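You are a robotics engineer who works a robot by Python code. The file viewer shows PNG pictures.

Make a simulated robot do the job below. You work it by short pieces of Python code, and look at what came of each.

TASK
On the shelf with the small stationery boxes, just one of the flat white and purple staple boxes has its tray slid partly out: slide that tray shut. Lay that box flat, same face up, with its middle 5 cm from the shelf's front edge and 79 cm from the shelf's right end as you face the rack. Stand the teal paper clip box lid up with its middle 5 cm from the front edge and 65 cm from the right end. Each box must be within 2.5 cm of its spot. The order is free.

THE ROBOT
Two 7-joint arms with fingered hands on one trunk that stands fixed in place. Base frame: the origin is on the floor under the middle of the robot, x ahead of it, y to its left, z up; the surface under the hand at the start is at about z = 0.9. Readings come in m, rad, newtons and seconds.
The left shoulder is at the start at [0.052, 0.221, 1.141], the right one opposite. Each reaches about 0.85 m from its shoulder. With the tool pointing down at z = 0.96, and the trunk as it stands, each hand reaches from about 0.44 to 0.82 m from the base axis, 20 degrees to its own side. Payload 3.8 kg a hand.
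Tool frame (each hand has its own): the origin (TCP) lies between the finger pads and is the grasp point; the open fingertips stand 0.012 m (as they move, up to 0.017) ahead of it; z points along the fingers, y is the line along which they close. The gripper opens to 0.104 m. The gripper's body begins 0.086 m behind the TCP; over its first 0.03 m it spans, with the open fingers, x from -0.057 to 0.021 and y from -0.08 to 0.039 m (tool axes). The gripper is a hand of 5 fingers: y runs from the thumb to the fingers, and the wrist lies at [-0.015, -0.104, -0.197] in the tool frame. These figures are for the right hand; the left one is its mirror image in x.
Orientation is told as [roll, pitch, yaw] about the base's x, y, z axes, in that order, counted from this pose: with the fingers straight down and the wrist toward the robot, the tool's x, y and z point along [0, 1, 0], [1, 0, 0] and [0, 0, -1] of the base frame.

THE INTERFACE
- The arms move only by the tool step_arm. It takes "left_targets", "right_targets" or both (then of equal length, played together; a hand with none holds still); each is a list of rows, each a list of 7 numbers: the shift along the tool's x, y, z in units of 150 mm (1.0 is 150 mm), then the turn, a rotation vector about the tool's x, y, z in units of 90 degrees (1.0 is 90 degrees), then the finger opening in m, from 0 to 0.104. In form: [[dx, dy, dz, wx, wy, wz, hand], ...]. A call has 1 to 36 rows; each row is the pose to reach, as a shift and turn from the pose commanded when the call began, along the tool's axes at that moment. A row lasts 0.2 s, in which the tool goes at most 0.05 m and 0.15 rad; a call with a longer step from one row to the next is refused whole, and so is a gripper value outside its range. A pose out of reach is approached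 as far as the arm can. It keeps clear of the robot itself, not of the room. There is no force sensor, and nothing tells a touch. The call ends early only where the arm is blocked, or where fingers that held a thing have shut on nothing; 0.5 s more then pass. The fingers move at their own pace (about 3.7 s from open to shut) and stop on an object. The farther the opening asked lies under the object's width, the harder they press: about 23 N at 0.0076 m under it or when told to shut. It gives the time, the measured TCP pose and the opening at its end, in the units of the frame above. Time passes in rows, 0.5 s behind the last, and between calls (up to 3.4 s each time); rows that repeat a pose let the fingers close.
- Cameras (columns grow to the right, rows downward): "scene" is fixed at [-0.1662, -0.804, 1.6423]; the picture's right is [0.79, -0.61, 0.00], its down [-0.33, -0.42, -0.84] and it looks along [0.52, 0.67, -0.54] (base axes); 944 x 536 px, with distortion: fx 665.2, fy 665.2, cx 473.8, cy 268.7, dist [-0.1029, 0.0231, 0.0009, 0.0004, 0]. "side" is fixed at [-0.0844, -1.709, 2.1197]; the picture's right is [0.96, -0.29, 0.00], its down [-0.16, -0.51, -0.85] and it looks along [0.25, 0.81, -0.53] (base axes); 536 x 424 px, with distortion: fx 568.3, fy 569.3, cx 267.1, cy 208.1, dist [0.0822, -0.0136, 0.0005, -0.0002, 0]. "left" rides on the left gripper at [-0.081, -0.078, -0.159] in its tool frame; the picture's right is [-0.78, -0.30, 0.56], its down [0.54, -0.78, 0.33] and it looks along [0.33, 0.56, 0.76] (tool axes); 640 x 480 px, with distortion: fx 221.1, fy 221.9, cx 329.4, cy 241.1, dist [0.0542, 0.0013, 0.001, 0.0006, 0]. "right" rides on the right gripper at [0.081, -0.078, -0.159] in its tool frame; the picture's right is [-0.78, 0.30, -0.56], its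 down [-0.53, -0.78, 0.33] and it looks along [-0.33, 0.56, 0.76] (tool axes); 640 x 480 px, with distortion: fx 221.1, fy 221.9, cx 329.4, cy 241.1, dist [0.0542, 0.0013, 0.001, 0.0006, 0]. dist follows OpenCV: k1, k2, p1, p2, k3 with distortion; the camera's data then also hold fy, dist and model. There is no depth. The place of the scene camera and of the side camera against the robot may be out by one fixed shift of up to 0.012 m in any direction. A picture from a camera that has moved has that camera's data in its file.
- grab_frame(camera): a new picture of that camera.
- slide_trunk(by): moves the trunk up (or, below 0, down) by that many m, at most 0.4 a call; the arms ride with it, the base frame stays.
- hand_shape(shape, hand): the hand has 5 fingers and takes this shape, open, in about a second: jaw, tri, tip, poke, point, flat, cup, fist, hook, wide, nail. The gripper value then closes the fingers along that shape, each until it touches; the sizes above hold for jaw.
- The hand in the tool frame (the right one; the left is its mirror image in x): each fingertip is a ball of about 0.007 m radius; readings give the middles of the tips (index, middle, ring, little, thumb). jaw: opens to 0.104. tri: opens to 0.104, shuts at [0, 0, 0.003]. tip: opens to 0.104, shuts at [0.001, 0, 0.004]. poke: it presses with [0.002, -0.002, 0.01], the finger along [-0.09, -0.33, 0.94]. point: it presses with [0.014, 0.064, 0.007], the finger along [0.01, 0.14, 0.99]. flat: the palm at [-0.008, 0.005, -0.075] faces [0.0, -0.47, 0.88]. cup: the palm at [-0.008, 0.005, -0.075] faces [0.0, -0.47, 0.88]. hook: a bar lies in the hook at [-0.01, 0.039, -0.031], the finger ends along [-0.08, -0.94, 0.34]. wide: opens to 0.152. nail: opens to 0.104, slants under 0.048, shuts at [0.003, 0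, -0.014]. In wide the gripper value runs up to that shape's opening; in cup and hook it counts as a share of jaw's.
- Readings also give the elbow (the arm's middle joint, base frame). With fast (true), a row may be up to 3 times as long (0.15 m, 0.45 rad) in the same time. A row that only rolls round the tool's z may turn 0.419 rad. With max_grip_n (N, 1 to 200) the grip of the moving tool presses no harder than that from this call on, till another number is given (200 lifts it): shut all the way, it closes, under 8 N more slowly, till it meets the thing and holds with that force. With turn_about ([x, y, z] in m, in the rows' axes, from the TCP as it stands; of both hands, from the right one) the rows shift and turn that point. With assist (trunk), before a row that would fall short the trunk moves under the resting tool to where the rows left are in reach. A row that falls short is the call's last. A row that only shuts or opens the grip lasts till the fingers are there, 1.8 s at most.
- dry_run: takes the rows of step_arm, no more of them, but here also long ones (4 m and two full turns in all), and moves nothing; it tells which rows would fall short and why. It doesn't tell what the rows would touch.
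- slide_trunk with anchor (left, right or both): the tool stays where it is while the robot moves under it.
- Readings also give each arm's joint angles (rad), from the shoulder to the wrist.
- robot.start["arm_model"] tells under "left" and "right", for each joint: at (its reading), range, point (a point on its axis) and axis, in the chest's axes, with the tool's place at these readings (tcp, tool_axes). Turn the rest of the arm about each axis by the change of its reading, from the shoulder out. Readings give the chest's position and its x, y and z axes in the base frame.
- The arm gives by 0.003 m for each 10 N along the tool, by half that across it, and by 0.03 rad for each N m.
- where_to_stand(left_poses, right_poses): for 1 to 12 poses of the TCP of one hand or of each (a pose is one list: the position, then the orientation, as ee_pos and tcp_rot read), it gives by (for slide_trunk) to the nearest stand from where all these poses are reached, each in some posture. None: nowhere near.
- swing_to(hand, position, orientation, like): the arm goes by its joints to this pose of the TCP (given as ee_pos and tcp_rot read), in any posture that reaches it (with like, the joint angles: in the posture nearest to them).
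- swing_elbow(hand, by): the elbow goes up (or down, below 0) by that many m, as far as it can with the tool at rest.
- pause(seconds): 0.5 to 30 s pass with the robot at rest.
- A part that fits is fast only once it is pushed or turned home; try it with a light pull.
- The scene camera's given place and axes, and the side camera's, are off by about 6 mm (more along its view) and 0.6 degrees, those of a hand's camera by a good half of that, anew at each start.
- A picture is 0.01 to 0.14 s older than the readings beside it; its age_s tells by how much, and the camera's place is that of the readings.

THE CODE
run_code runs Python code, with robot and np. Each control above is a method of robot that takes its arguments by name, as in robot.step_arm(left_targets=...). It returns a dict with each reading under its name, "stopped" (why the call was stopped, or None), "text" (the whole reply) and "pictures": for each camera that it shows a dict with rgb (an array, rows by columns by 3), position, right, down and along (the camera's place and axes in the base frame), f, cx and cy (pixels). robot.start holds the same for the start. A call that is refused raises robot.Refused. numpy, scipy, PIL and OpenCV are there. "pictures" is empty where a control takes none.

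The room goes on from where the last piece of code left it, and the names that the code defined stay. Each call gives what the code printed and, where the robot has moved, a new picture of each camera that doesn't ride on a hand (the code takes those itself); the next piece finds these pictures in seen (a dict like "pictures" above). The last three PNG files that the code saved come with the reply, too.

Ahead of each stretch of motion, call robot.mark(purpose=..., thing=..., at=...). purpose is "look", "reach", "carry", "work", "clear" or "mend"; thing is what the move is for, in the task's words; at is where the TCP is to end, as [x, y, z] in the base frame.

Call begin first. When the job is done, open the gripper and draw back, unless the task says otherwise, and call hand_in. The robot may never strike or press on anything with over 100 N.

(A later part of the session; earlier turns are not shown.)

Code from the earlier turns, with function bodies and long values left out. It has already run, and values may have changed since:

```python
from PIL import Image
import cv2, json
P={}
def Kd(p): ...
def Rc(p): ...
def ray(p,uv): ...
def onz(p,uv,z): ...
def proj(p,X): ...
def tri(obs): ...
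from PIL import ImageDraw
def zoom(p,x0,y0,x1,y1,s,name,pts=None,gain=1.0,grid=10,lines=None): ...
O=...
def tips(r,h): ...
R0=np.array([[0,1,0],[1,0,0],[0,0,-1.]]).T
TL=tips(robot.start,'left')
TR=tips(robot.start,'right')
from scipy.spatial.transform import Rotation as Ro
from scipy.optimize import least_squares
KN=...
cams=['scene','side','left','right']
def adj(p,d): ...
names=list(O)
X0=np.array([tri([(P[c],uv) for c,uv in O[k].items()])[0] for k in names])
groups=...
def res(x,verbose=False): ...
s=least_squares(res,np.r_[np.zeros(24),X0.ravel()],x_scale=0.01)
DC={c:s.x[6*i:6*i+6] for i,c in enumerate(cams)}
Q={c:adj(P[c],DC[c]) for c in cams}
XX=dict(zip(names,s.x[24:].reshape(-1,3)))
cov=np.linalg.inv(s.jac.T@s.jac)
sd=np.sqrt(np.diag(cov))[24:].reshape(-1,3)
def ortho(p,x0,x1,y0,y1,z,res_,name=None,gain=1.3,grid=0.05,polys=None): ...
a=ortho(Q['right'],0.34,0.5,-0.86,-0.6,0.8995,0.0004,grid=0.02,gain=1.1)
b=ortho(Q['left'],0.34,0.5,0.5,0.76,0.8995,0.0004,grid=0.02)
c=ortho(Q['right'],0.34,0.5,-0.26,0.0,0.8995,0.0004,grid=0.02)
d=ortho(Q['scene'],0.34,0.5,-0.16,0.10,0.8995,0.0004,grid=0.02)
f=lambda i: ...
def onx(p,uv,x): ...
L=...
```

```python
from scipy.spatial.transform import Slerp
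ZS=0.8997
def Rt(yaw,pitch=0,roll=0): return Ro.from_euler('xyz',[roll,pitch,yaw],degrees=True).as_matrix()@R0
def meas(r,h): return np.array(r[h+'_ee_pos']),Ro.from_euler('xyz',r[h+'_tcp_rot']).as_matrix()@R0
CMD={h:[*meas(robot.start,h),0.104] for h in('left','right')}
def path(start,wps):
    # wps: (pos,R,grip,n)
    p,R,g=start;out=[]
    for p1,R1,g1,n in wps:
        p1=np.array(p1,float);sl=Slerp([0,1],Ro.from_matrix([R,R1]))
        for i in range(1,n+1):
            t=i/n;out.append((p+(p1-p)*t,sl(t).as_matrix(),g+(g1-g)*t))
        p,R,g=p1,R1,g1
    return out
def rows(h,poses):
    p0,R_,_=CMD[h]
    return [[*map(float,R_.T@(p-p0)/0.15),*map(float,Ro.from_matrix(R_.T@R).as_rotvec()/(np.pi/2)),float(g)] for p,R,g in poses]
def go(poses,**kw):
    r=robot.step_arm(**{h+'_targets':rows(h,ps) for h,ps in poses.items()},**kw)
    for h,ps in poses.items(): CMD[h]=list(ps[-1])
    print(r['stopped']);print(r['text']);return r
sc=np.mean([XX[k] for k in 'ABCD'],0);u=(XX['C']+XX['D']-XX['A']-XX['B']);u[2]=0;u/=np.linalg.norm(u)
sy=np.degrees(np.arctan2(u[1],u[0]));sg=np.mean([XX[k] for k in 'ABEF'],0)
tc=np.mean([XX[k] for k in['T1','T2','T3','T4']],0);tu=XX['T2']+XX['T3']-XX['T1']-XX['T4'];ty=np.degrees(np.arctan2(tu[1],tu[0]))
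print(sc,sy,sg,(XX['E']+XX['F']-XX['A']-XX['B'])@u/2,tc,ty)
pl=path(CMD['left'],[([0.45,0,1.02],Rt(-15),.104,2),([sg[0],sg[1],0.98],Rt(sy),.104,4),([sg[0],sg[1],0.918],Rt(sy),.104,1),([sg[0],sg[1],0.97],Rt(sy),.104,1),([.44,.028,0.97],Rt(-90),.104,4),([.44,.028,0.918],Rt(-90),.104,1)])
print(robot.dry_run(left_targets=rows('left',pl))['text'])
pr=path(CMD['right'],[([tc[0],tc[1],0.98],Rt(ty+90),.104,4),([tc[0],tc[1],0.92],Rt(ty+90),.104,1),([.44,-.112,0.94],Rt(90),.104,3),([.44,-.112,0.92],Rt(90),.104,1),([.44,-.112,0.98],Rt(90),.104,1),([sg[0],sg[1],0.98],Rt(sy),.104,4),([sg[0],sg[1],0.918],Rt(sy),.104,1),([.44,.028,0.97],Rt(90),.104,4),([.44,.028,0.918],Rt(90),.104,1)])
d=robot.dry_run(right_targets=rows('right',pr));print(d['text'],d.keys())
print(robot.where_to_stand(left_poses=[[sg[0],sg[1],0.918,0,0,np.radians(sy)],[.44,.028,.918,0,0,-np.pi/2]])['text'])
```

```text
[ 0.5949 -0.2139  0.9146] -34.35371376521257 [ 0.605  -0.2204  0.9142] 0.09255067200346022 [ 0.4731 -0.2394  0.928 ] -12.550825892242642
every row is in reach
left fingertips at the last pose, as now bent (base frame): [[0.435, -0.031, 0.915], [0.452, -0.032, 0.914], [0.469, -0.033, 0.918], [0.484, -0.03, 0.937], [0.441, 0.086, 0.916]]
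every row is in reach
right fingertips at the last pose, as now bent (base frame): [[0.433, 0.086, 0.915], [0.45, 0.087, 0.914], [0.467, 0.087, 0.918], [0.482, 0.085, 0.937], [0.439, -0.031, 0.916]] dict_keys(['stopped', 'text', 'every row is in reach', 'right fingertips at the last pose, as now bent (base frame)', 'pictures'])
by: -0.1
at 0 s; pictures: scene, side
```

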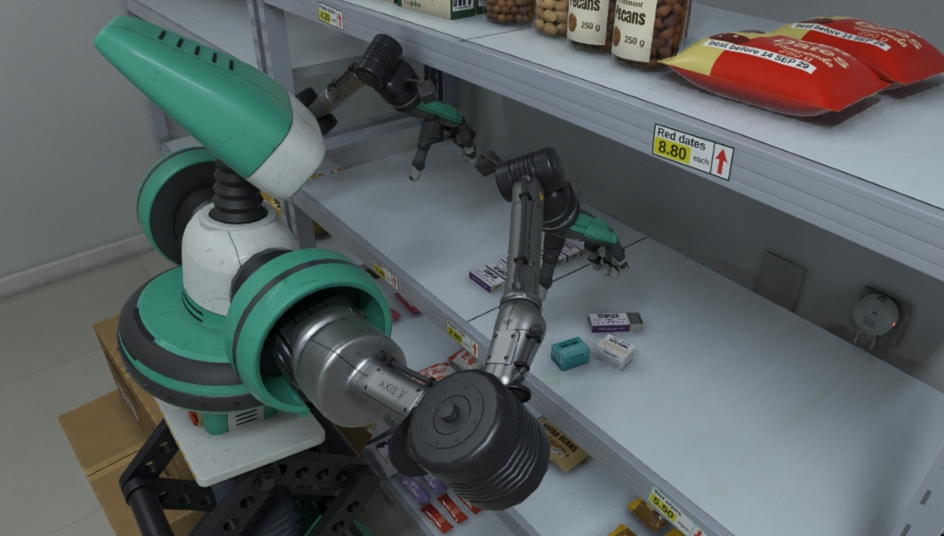

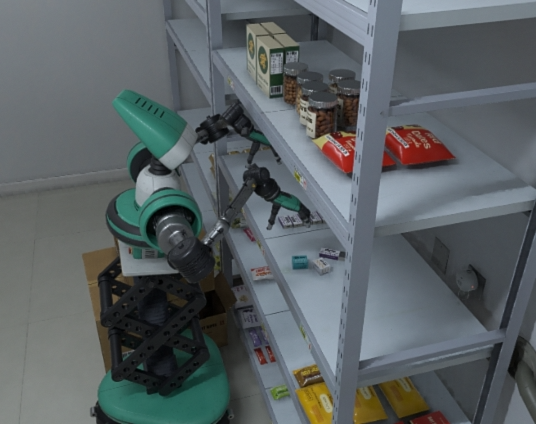

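```python
def bez(start,ctrl,R1,g1,n,rot=(0,1),gr=(0,1)):
    p,R,g=start;C=np.array([p]+list(ctrl),float);sl=Slerp([0,1],Ro.from_matrix([R,R1]));out=[]
    for i in range(1,n+1):
        t=i/n;t=0.4*t+0.6*(3*t*t-2*t**3);c=C.copy()
        while len(c)>1:c=c[:-1]*(1-t)+c[1:]*t
        f=lambda ab:float(np.clip((t-ab[0])/(ab[1]-ab[0]),0,1))
        out.append((c[0],sl(f(rot)).as_matrix(),g+(g1-g)*f(gr)))
    return out
Rs=Rt(sy)
hov=np.array([sg[0],sg[1],0.955])+Rs[:,0]*0.002
robot.mark(purpose='reach',thing='staple box with its tray slid out',at=[float(hov[0]),float(hov[1]),0.918])
r=robot.hand_shape(shape='tri',hand='right');print(r['text'])
r=go({'right':bez(CMD['right'],[[0.42,-0.28,1.02],[0.56,-0.22,1.0],hov],Rs,0.104,12)})
def snap(c):
    g=robot.grab_frame(camera=c);return adj(g['pictures'][c],DC[c]),g
p1,g1=snap('right');s1,_=snap('scene')
pts=np.array([XX[k] for k in names])
zoom(p1,200,130,440,400,4,'a.png',gain=1.5,pts=proj(p1,np.r_[pts,tips(r,'right')]))
zoom(s1,530,240,690,385,8,'b.png',gain=1.5,pts=proj(s1,np.r_[pts,tips(r,'right')]))
Image.fromarray(p1['rgb']).resize((1280,960),Image.BICUBIC).save('c.png')
```

```text
clock: 0.9
left_ee_pos: [0.426, 0.0517, 1.1595]
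left_tcp_rot: [0.001, -0.001, 0.001]
left_finger_gap: 0.1036
left_shape: jaw
left_fingertips: [[-0.0067, 0.0581, 0.0029], [0.0115, 0.0585, 0.0042], [0.0284, 0.0596, -0.0004], [0.043, 0.0574, -0.0194], [0.0001, -0.0588, 0.0021]]
left_joint angles: [1.829, 0.529, -0.988, 2.025, 1.253, -2.011, 1.29]
left_elbow: [0.3142, 0.3469, 1.1849]
right_ee_pos: [0.4089, -0.2829, 1.1121]
right_tcp_rot: [0.0, 0.0, 0.001]
right_finger_gap: 0.1022
right_shape: tri
right_fingertips: [[0.0085, 0.0577, 0.0039], [-0.009, 0.0602, 0.0042], [-0.0247, -0.0073, -0.0496], [-0.0354, -0.0089, -0.0547], [0.0003, -0.0591, 0.0025]]
right_joint angles: [0.311, 1.758, 0.379, 2.288, 1.623, -1.379, 0.791]
right_elbow: [0.069, -0.5064, 1.2119]
trunk travel left (down, up): [-0.219, 0.237]
chest position: [0.0141, 0.0001, 1.145]
chest axes: [[0.989, 0.0, -0.148], [0.0, 1.0, 0.0001], [0.148, -0.0001, 0.989]]
None
clock: 3.8
left_ee_pos: [0.4265, 0.0502, 1.1583]
left_tcp_rot: [0.001, 0.001, 0.001]
left_finger_gap: 0.1036
left_shape: jaw
left_fingertips: [[-0.0067, 0.0581, 0.0029], [0.0115, 0.0585, 0.0042], [0.0284, 0.0596, -0.0004], [0.043, 0.0574, -0.0194], [0.0001, -0.0588, 0.0021]]
left_joint angles: [1.831, 0.527, -0.988, 2.023, 1.253, -2.011, 1.288]
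left_elbow: [0.3128, 0.3448, 1.1832]
right_ee_pos: [0.6048, -0.2201, 0.9542]
right_tcp_rot: [-0.002, -0.001, -0.599]
right_finger_gap: 0.1022
right_shape: tri
right_fingertips: [[0.0085, 0.0577, 0.0039], [-0.009, 0.0602, 0.0042], [-0.0254, -0.0067, -0.0557], [-0.0363, -0.008, -0.0608], [-0.0003, -0.0599, 0.0017]]
right_joint angles: [-0.88, 2.496, 0.89, 1.67, 1.293, -1.201, 1.653]
right_elbow: [0.2731, -0.3777, 1.249]
right joints allow a turn about the tool's z of: [0.349, -2.269]
trunk travel left (down, up): [-0.219, 0.237]
chest position: [0.0135, -0.0001, 1.1451]
chest axes: [[0.9888, 0.0, -0.1494], [0.0, 1.0, 0.0002], [0.1494, -0.0002, 0.9888]]
at 4 s; pictures: scene, side, a.png, b.png, c.png
```

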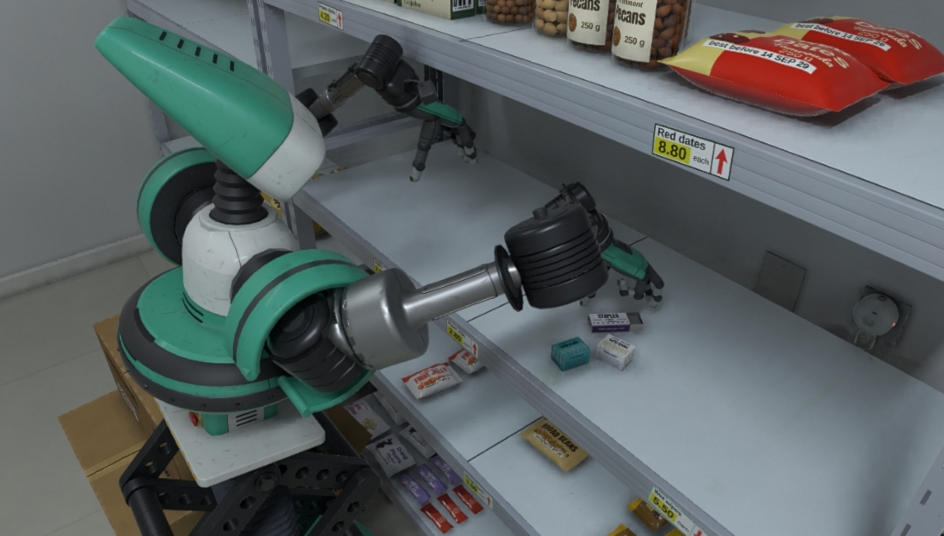

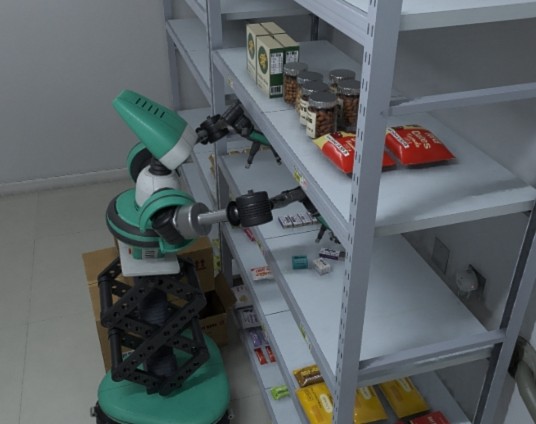

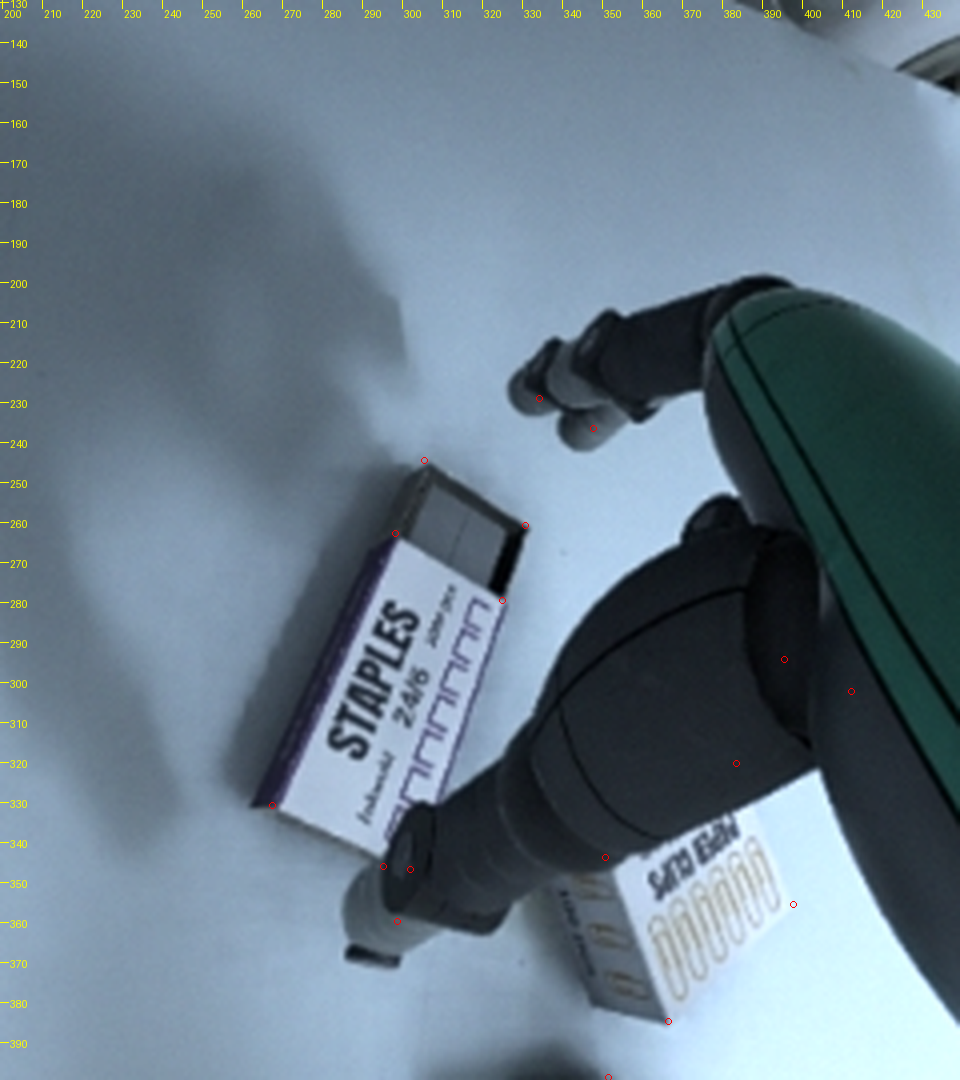

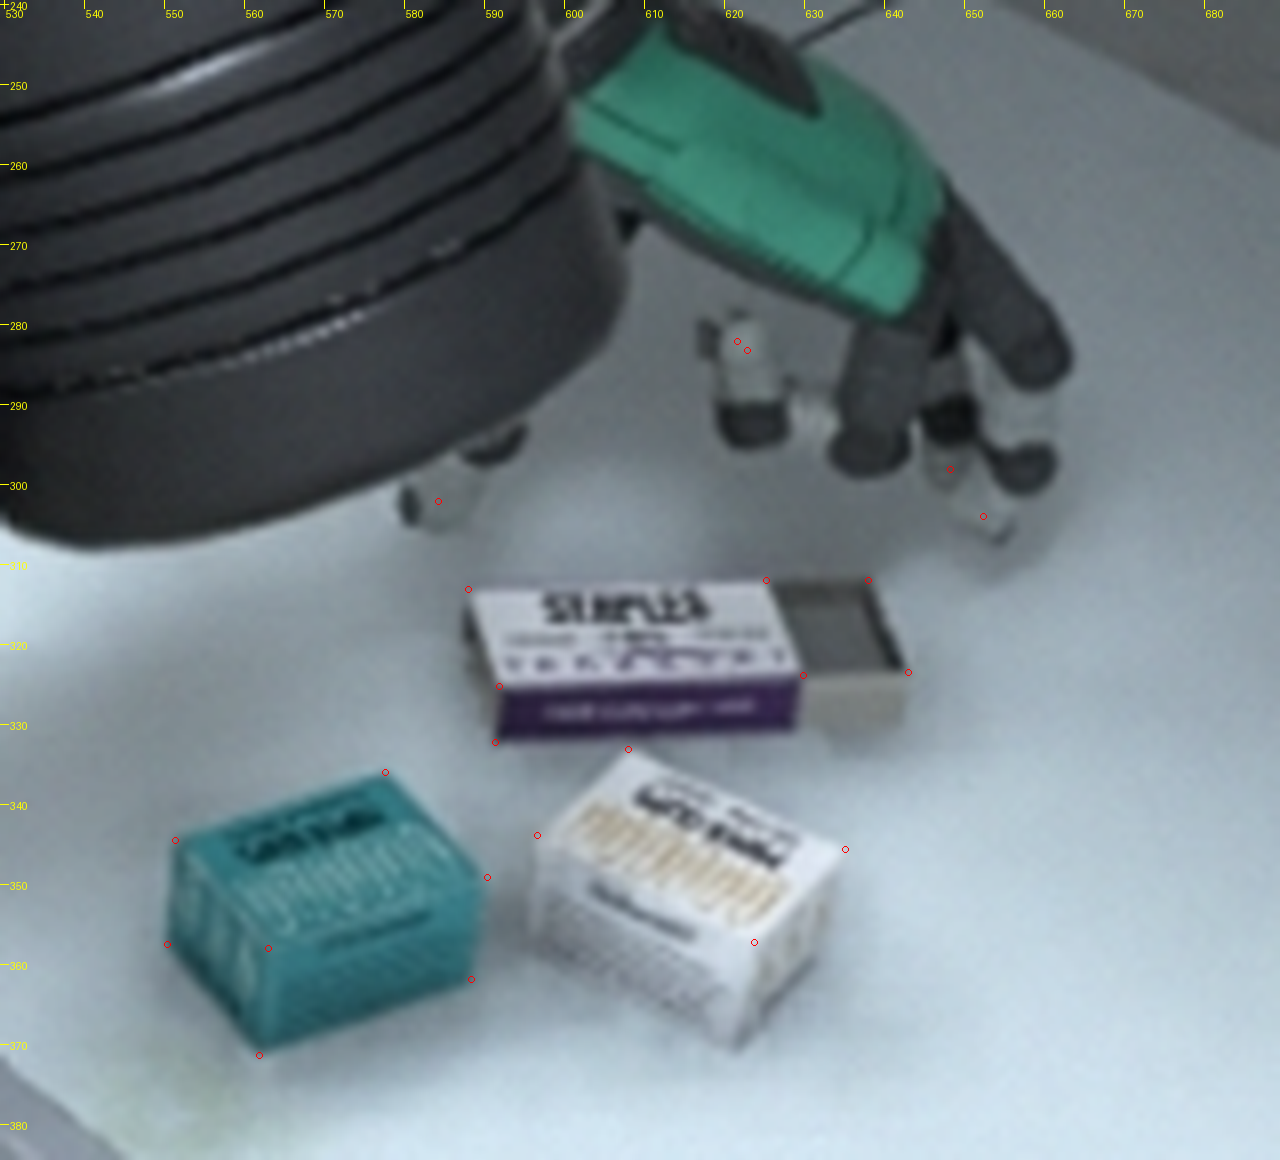

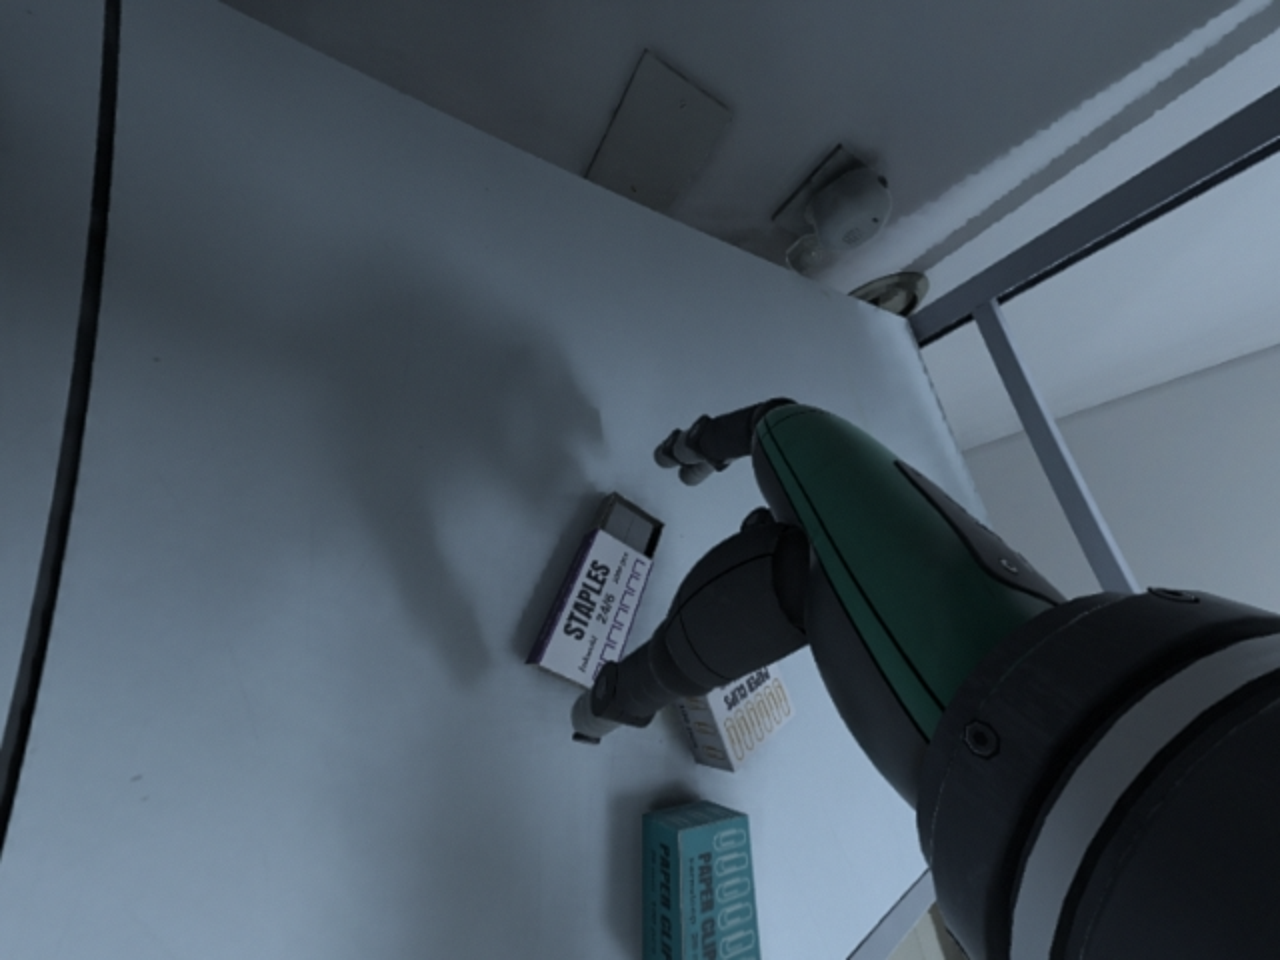

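```python
gp=hov+Rs[:,0]*-0.001+Rs[:,1]*0.0005;gp[2]=0.9160
r=go({'right':bez(CMD['right'],[gp],Rs,0.104,4)})
p1,g1=snap('right');s1,_=snap('scene')
zoom(p1,240,170,440,400,5,'a.png',gain=1.8,pts=proj(p1,np.r_[pts,tips(r,'right')]))
zoom(s1,530,260,690,385,8,'b.png',gain=1.5,pts=proj(s1,np.r_[pts,tips(r,'right')]))
print(tips(r,'right'))
```

```text
None
clock: 5.0
left_ee_pos: [0.4271, 0.0501, 1.1593]
left_tcp_rot: [0.001, -0.001, 0.001]
left_finger_gap: 0.1036
left_shape: jaw
left_fingertips: [[-0.0067, 0.0581, 0.0029], [0.0115, 0.0585, 0.0042], [0.0284, 0.0596, -0.0004], [0.043, 0.0574, -0.0194], [0.0001, -0.0588, 0.0021]]
left_joint angles: [1.833, 0.527, -0.988, 2.023, 1.253, -2.012, 1.288]
left_elbow: [0.3154, 0.3454, 1.1823]
right_ee_pos: [0.6047, -0.2193, 0.9156]
right_tcp_rot: [0.0, 0.001, -0.599]
right_finger_gap: 0.1022
right_shape: tri
right_fingertips: [[0.0085, 0.0577, 0.0039], [-0.009, 0.0602, 0.0042], [-0.0254, -0.0067, -0.0557], [-0.0363, -0.008, -0.0608], [-0.0003, -0.0599, 0.0017]]
right_joint angles: [-0.939, 2.51, 0.857, 1.669, 1.239, -1.147, 1.716]
right_elbow: [0.2817, -0.3743, 1.2359]
right joints allow a turn about the tool's z of: [0.349, -2.094]
trunk travel left (down, up): [-0.219, 0.237]
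chest position: [0.0139, 0.0001, 1.1453]
chest axes: [[0.9888, 0.0, -0.1495], [0.0, 1.0, 0.0], [0.1495, 0.0, 0.9888]]
[[ 0.6571 -0.2448  0.9116]
 [ 0.6493 -0.2607  0.9113]
 [ 0.5849 -0.2365  0.9713]
 [ 0.5777 -0.2448  0.9764]
 [ 0.5551 -0.1858  0.914 ]]
at 5 s; pictures: scene, side, a.png, b.png
```

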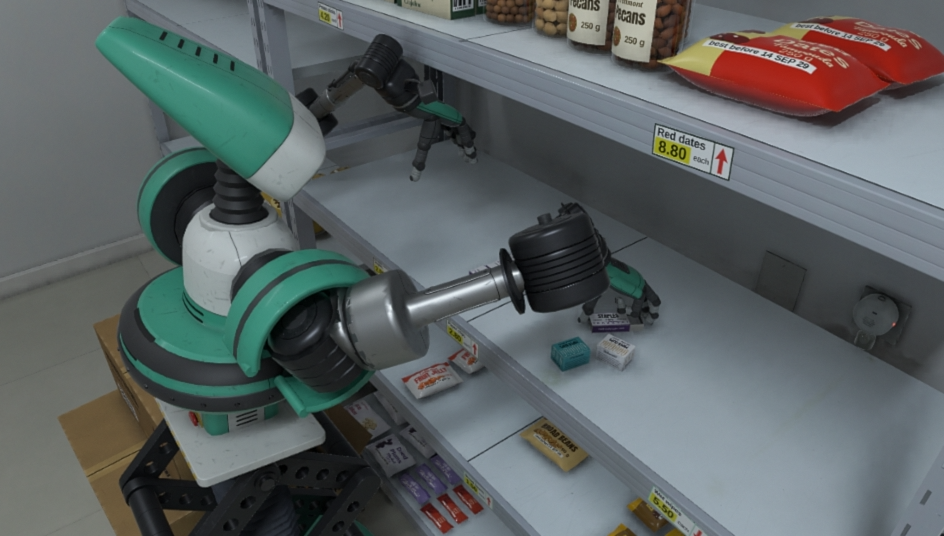

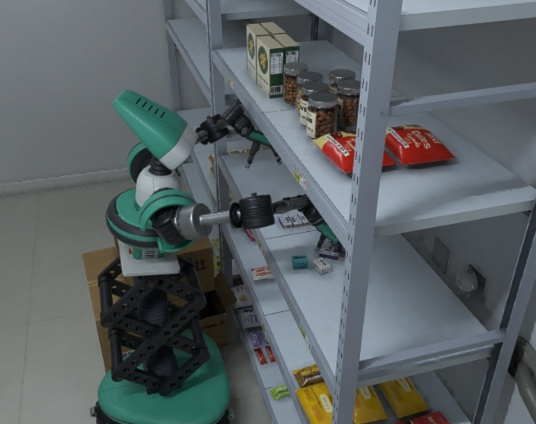

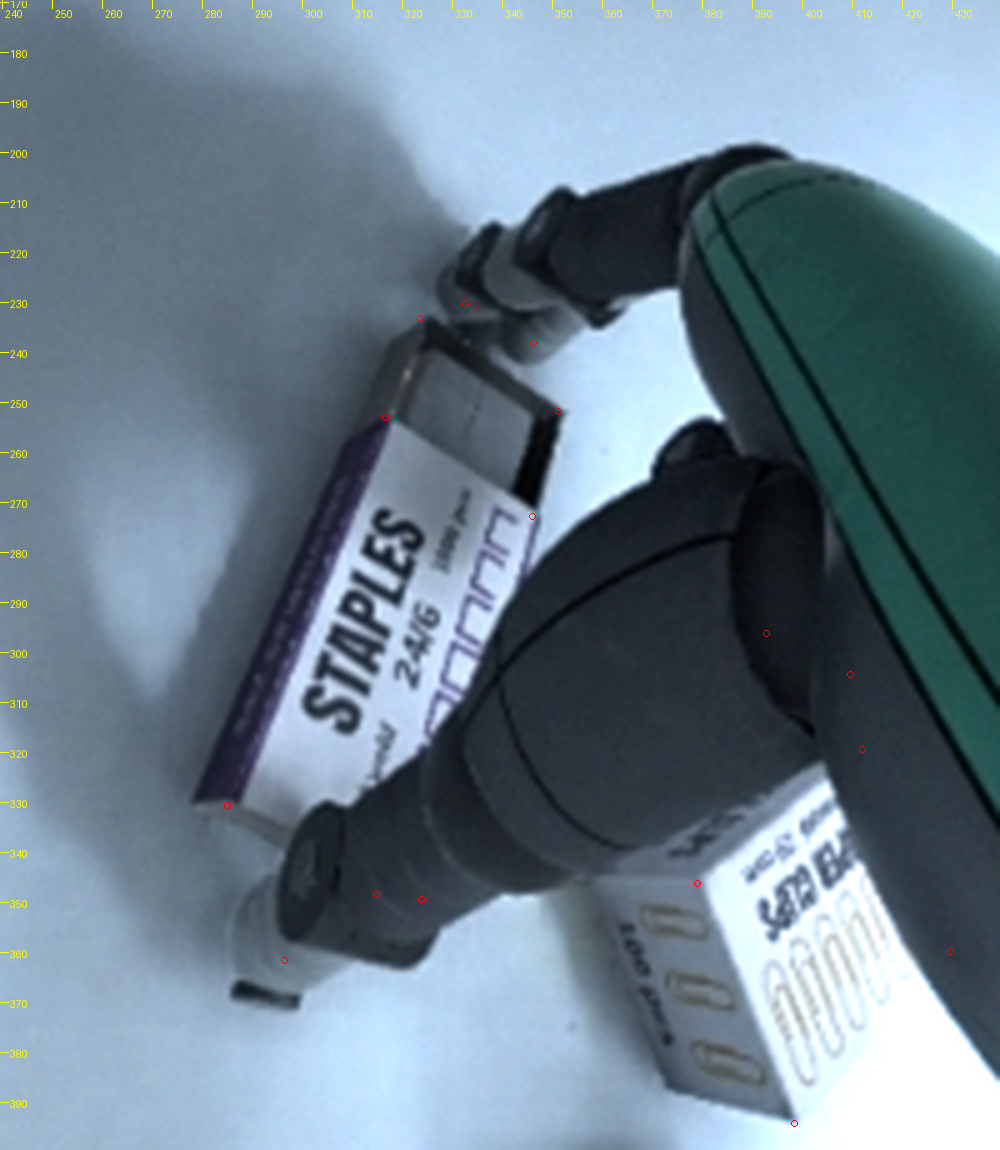

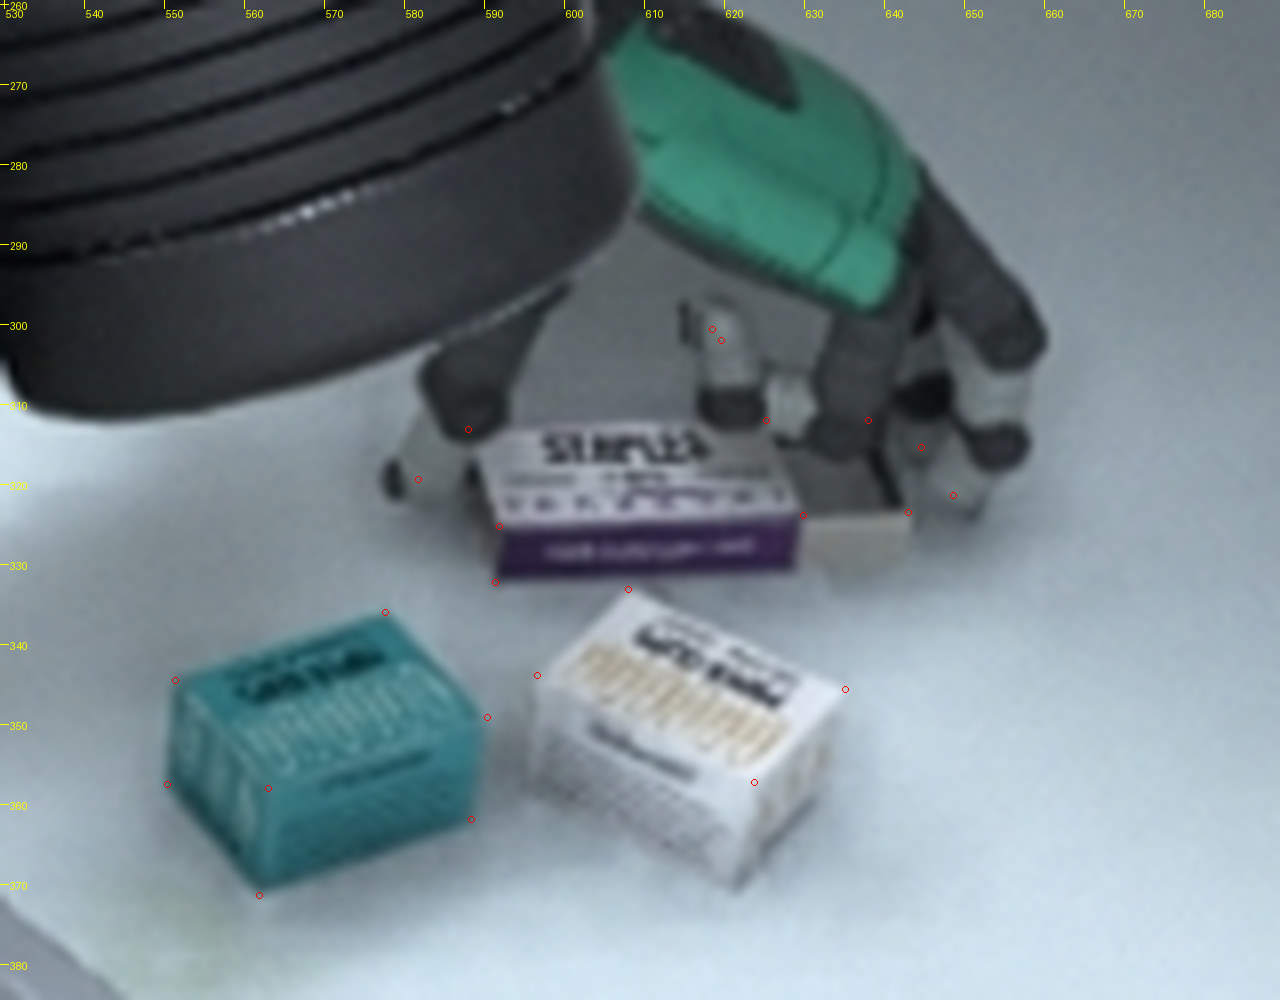

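```python
g2=gp-Rs[:,1]*0.010-Rs[:,0]*0.001;g2[2]=0.9168
robot.mark(purpose='work',thing='tray of the staple box',at=list(map(float,g2)))
r=go({'right':path(CMD['right'],[(gp-Rs[:,0]*0.001,Rs,0.092,2),(g2,Rs,0.066,6),(g2,Rs,0.056,1)])},max_grip_n=8)
p1,g1=snap('right');s1,_=snap('scene')
zoom(p1,240,170,440,400,5,'a.png',gain=1.8,pts=proj(p1,np.r_[tips(r,'right')]))
zoom(s1,530,260,690,385,8,'b.png',gain=1.5,pts=proj(s1,np.r_[tips(r,'right')]))
print(tips(r,'right'))
```

```text
None
clock: 8.1
left_ee_pos: [0.427, 0.05, 1.1593]
left_tcp_rot: [0.001, -0.001, 0.001]
left_finger_gap: 0.1036
left_shape: jaw
left_fingertips: [[-0.0067, 0.0581, 0.0029], [0.0115, 0.0585, 0.0042], [0.0284, 0.0596, -0.0004], [0.043, 0.0574, -0.0194], [0.0001, -0.0588, 0.0021]]
left_joint angles: [1.833, 0.527, -0.988, 2.023, 1.253, -2.012, 1.288]
left_elbow: [0.3154, 0.3454, 1.1823]
right_ee_pos: [0.5965, -0.2153, 0.916]
right_tcp_rot: [0.0, 0.0, -0.597]
right_finger_gap: 0.0729
right_shape: tri
right_fingertips: [[0.0082, 0.0413, 0.0047], [-0.0085, 0.0438, 0.0043], [-0.0253, -0.0037, -0.0655], [-0.0368, -0.005, -0.0701], [0.0001, -0.0385, 0.0039]]
right_joint angles: [-0.925, 2.503, 0.853, 1.71, 1.23, -1.161, 1.744]
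right_elbow: [0.2809, -0.378, 1.242]
right joints allow a turn about the tool's z of: [0.349, -2.269]
trunk travel left (down, up): [-0.219, 0.237]
chest position: [0.0138, 0.0001, 1.1453]
chest axes: [[0.9888, 0.0, -0.1494], [0.0, 1.0, 0.0], [0.1494, 0.0, 0.9888]]
[[ 0.6353 -0.2317  0.9113]
 [ 0.6279 -0.247   0.9117]
 [ 0.5792 -0.2341  0.9815]
 [ 0.5717 -0.2429  0.9861]
 [ 0.5647 -0.1936  0.9121]]
at 8 s; pictures: scene, side, a.png, b.png
```

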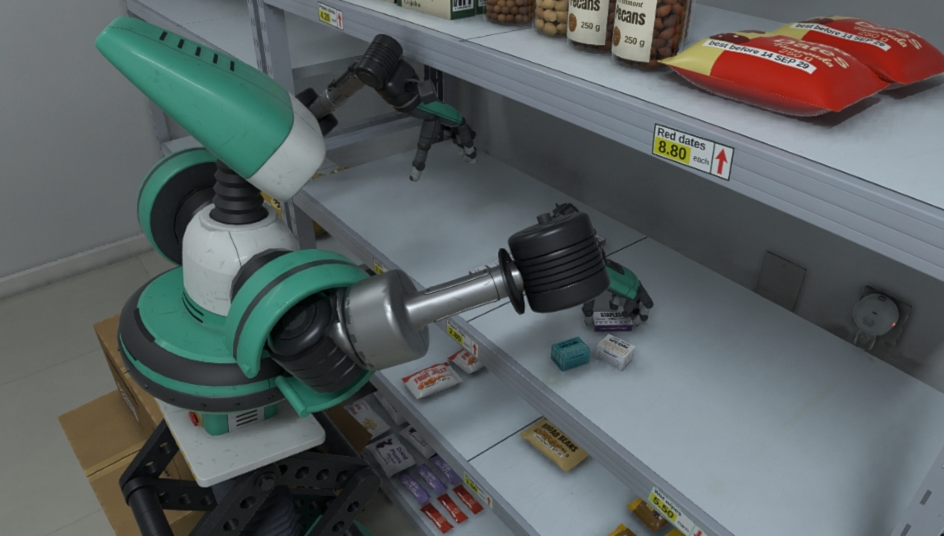

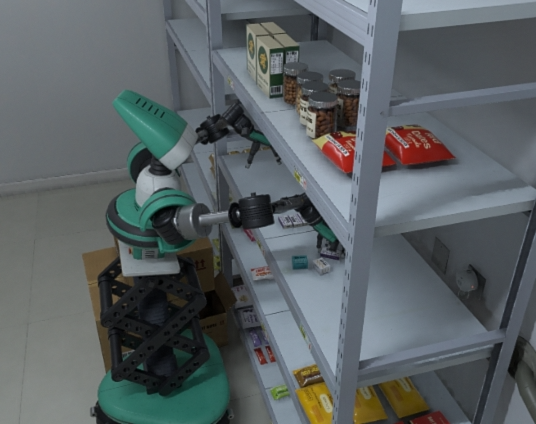

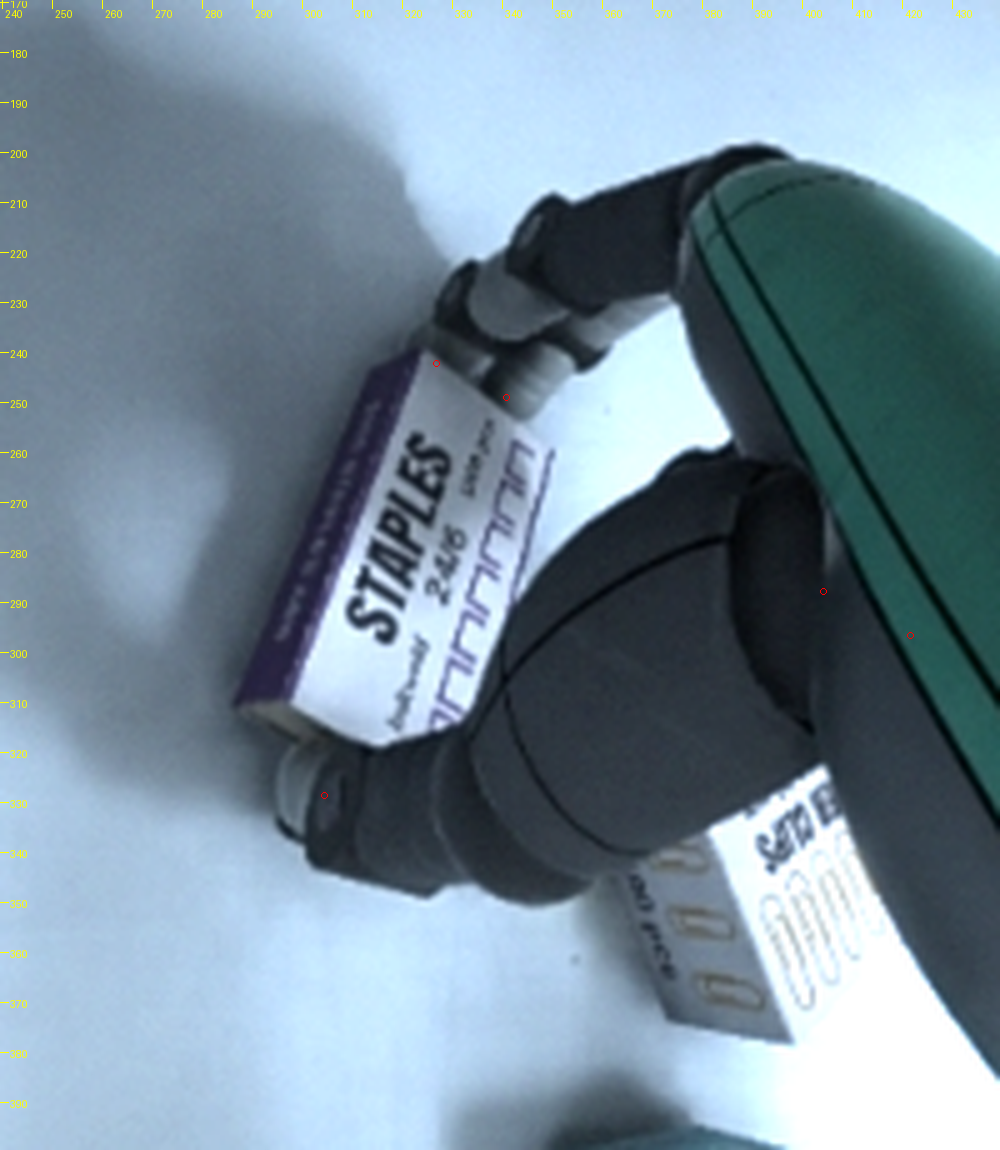

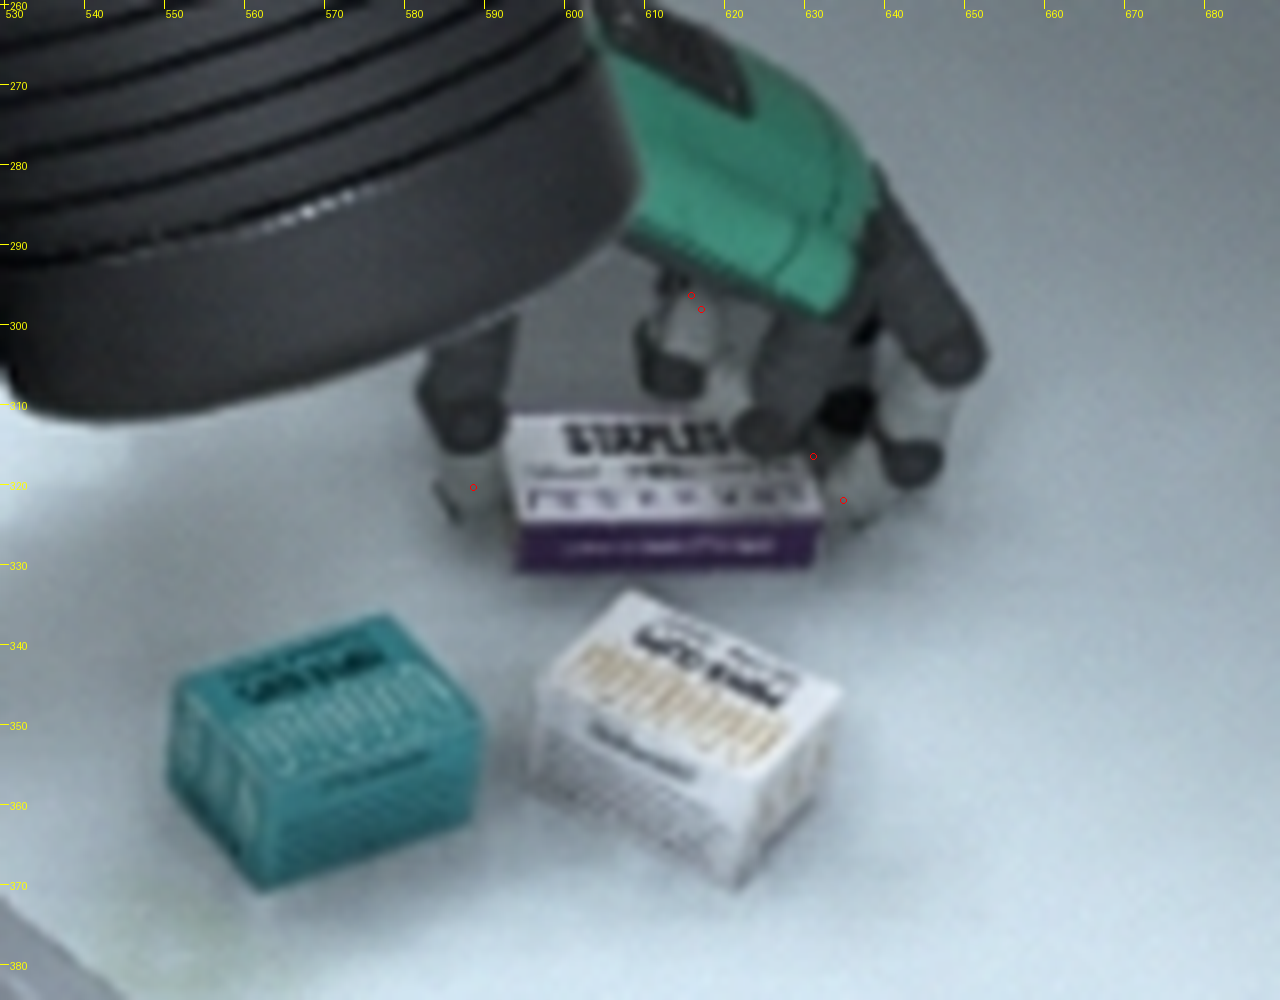

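```python
sp=np.array([0.441,0.026,0.9166]);R9=Rt(90)
up=g2+[0,0.002,0.028]
ps=path(CMD['right'],[(g2+[0,0,0.006],Rs,0.056,1),(up,Rs,0.056,2)])
ps+=bez(ps[-1],[up+[-0.005,0.03,0.04],sp+[0.005,-0.03,0.07],sp+[0,0,0.026]],R9,0.056,20)
ps+=path(ps[-1],[(sp+[0,0,0.006],R9,0.056,2),(sp,R9,0.056,2)])
d=robot.dry_run(right_targets=rows('right',ps));print(d['text'])
if 'every row is in reach' in d['text']:
    robot.mark(purpose='carry',thing='staple box',at=list(map(float,sp)))
    r=go({'right':ps})
    p1,g1=snap('right');s1,_=snap('scene');l1,_=snap('left')
    zoom(p1,200,130,440,400,4,'a.png',gain=1.6,pts=proj(p1,np.r_[tips(r,'right')]))
    zoom(s1,400,210,560,335,8,'b.png',gain=1.5,pts=proj(s1,np.r_[tips(r,'right')]))
    Image.fromarray(l1['rgb']).resize((1280,960),Image.BICUBIC).save('c.png')
    print(tips(r,'right'))
```

```text
every row is in reach
right fingertips at the last pose, as now bent (base frame): [[0.432, 0.068, 0.912], [0.449, 0.07, 0.913], [0.465, 0.022, 0.983], [0.477, 0.021, 0.987], [0.44, -0.013, 0.913]]
None
clock: 13.8
left_ee_pos: [0.427, 0.0501, 1.1593]
left_tcp_rot: [0.001, -0.001, 0.001]
left_finger_gap: 0.1036
left_shape: jaw
left_fingertips: [[-0.0067, 0.0581, 0.0029], [0.0115, 0.0585, 0.0042], [0.0284, 0.0596, -0.0004], [0.043, 0.0574, -0.0194], [0.0001, -0.0588, 0.0021]]
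left_joint angles: [1.829, 0.527, -0.988, 2.025, 1.253, -2.011, 1.288]
left_elbow: [0.3117, 0.3476, 1.1863]
right_ee_pos: [0.4415, 0.0269, 0.9178]
right_tcp_rot: [0.002, 0.001, 1.569]
right_finger_gap: 0.0642
right_shape: tri
right_fingertips: [[0.0078, 0.0382, 0.005], [-0.0094, 0.0397, 0.004], [-0.0253, -0.0037, -0.0655], [-0.0368, -0.005, -0.0701], [-0.0009, -0.0382, 0.003]]
right_joint angles: [-1.134, 2.566, 1.168, 1.819, 2.122, -0.71, -0.611]
right_elbow: [0.3063, -0.3579, 1.205]
right joints allow a turn about the tool's z of: [0.349, 0.0]
trunk travel left (down, up): [-0.219, 0.237]
chest position: [0.0126, -0.0001, 1.1457]
chest axes: [[0.9889, 0.0, -0.1485], [0.0, 1.0, 0.0], [0.1485, 0.0, 0.9889]]
[[ 0.4338  0.0651  0.9128]
 [ 0.451   0.0666  0.9137]
 [ 0.4669  0.0232  0.9833]
 [ 0.4784  0.0219  0.9878]
 [ 0.4423 -0.0113  0.9148]]
at 14 s; pictures: scene, side, a.png, b.png, c.png
```

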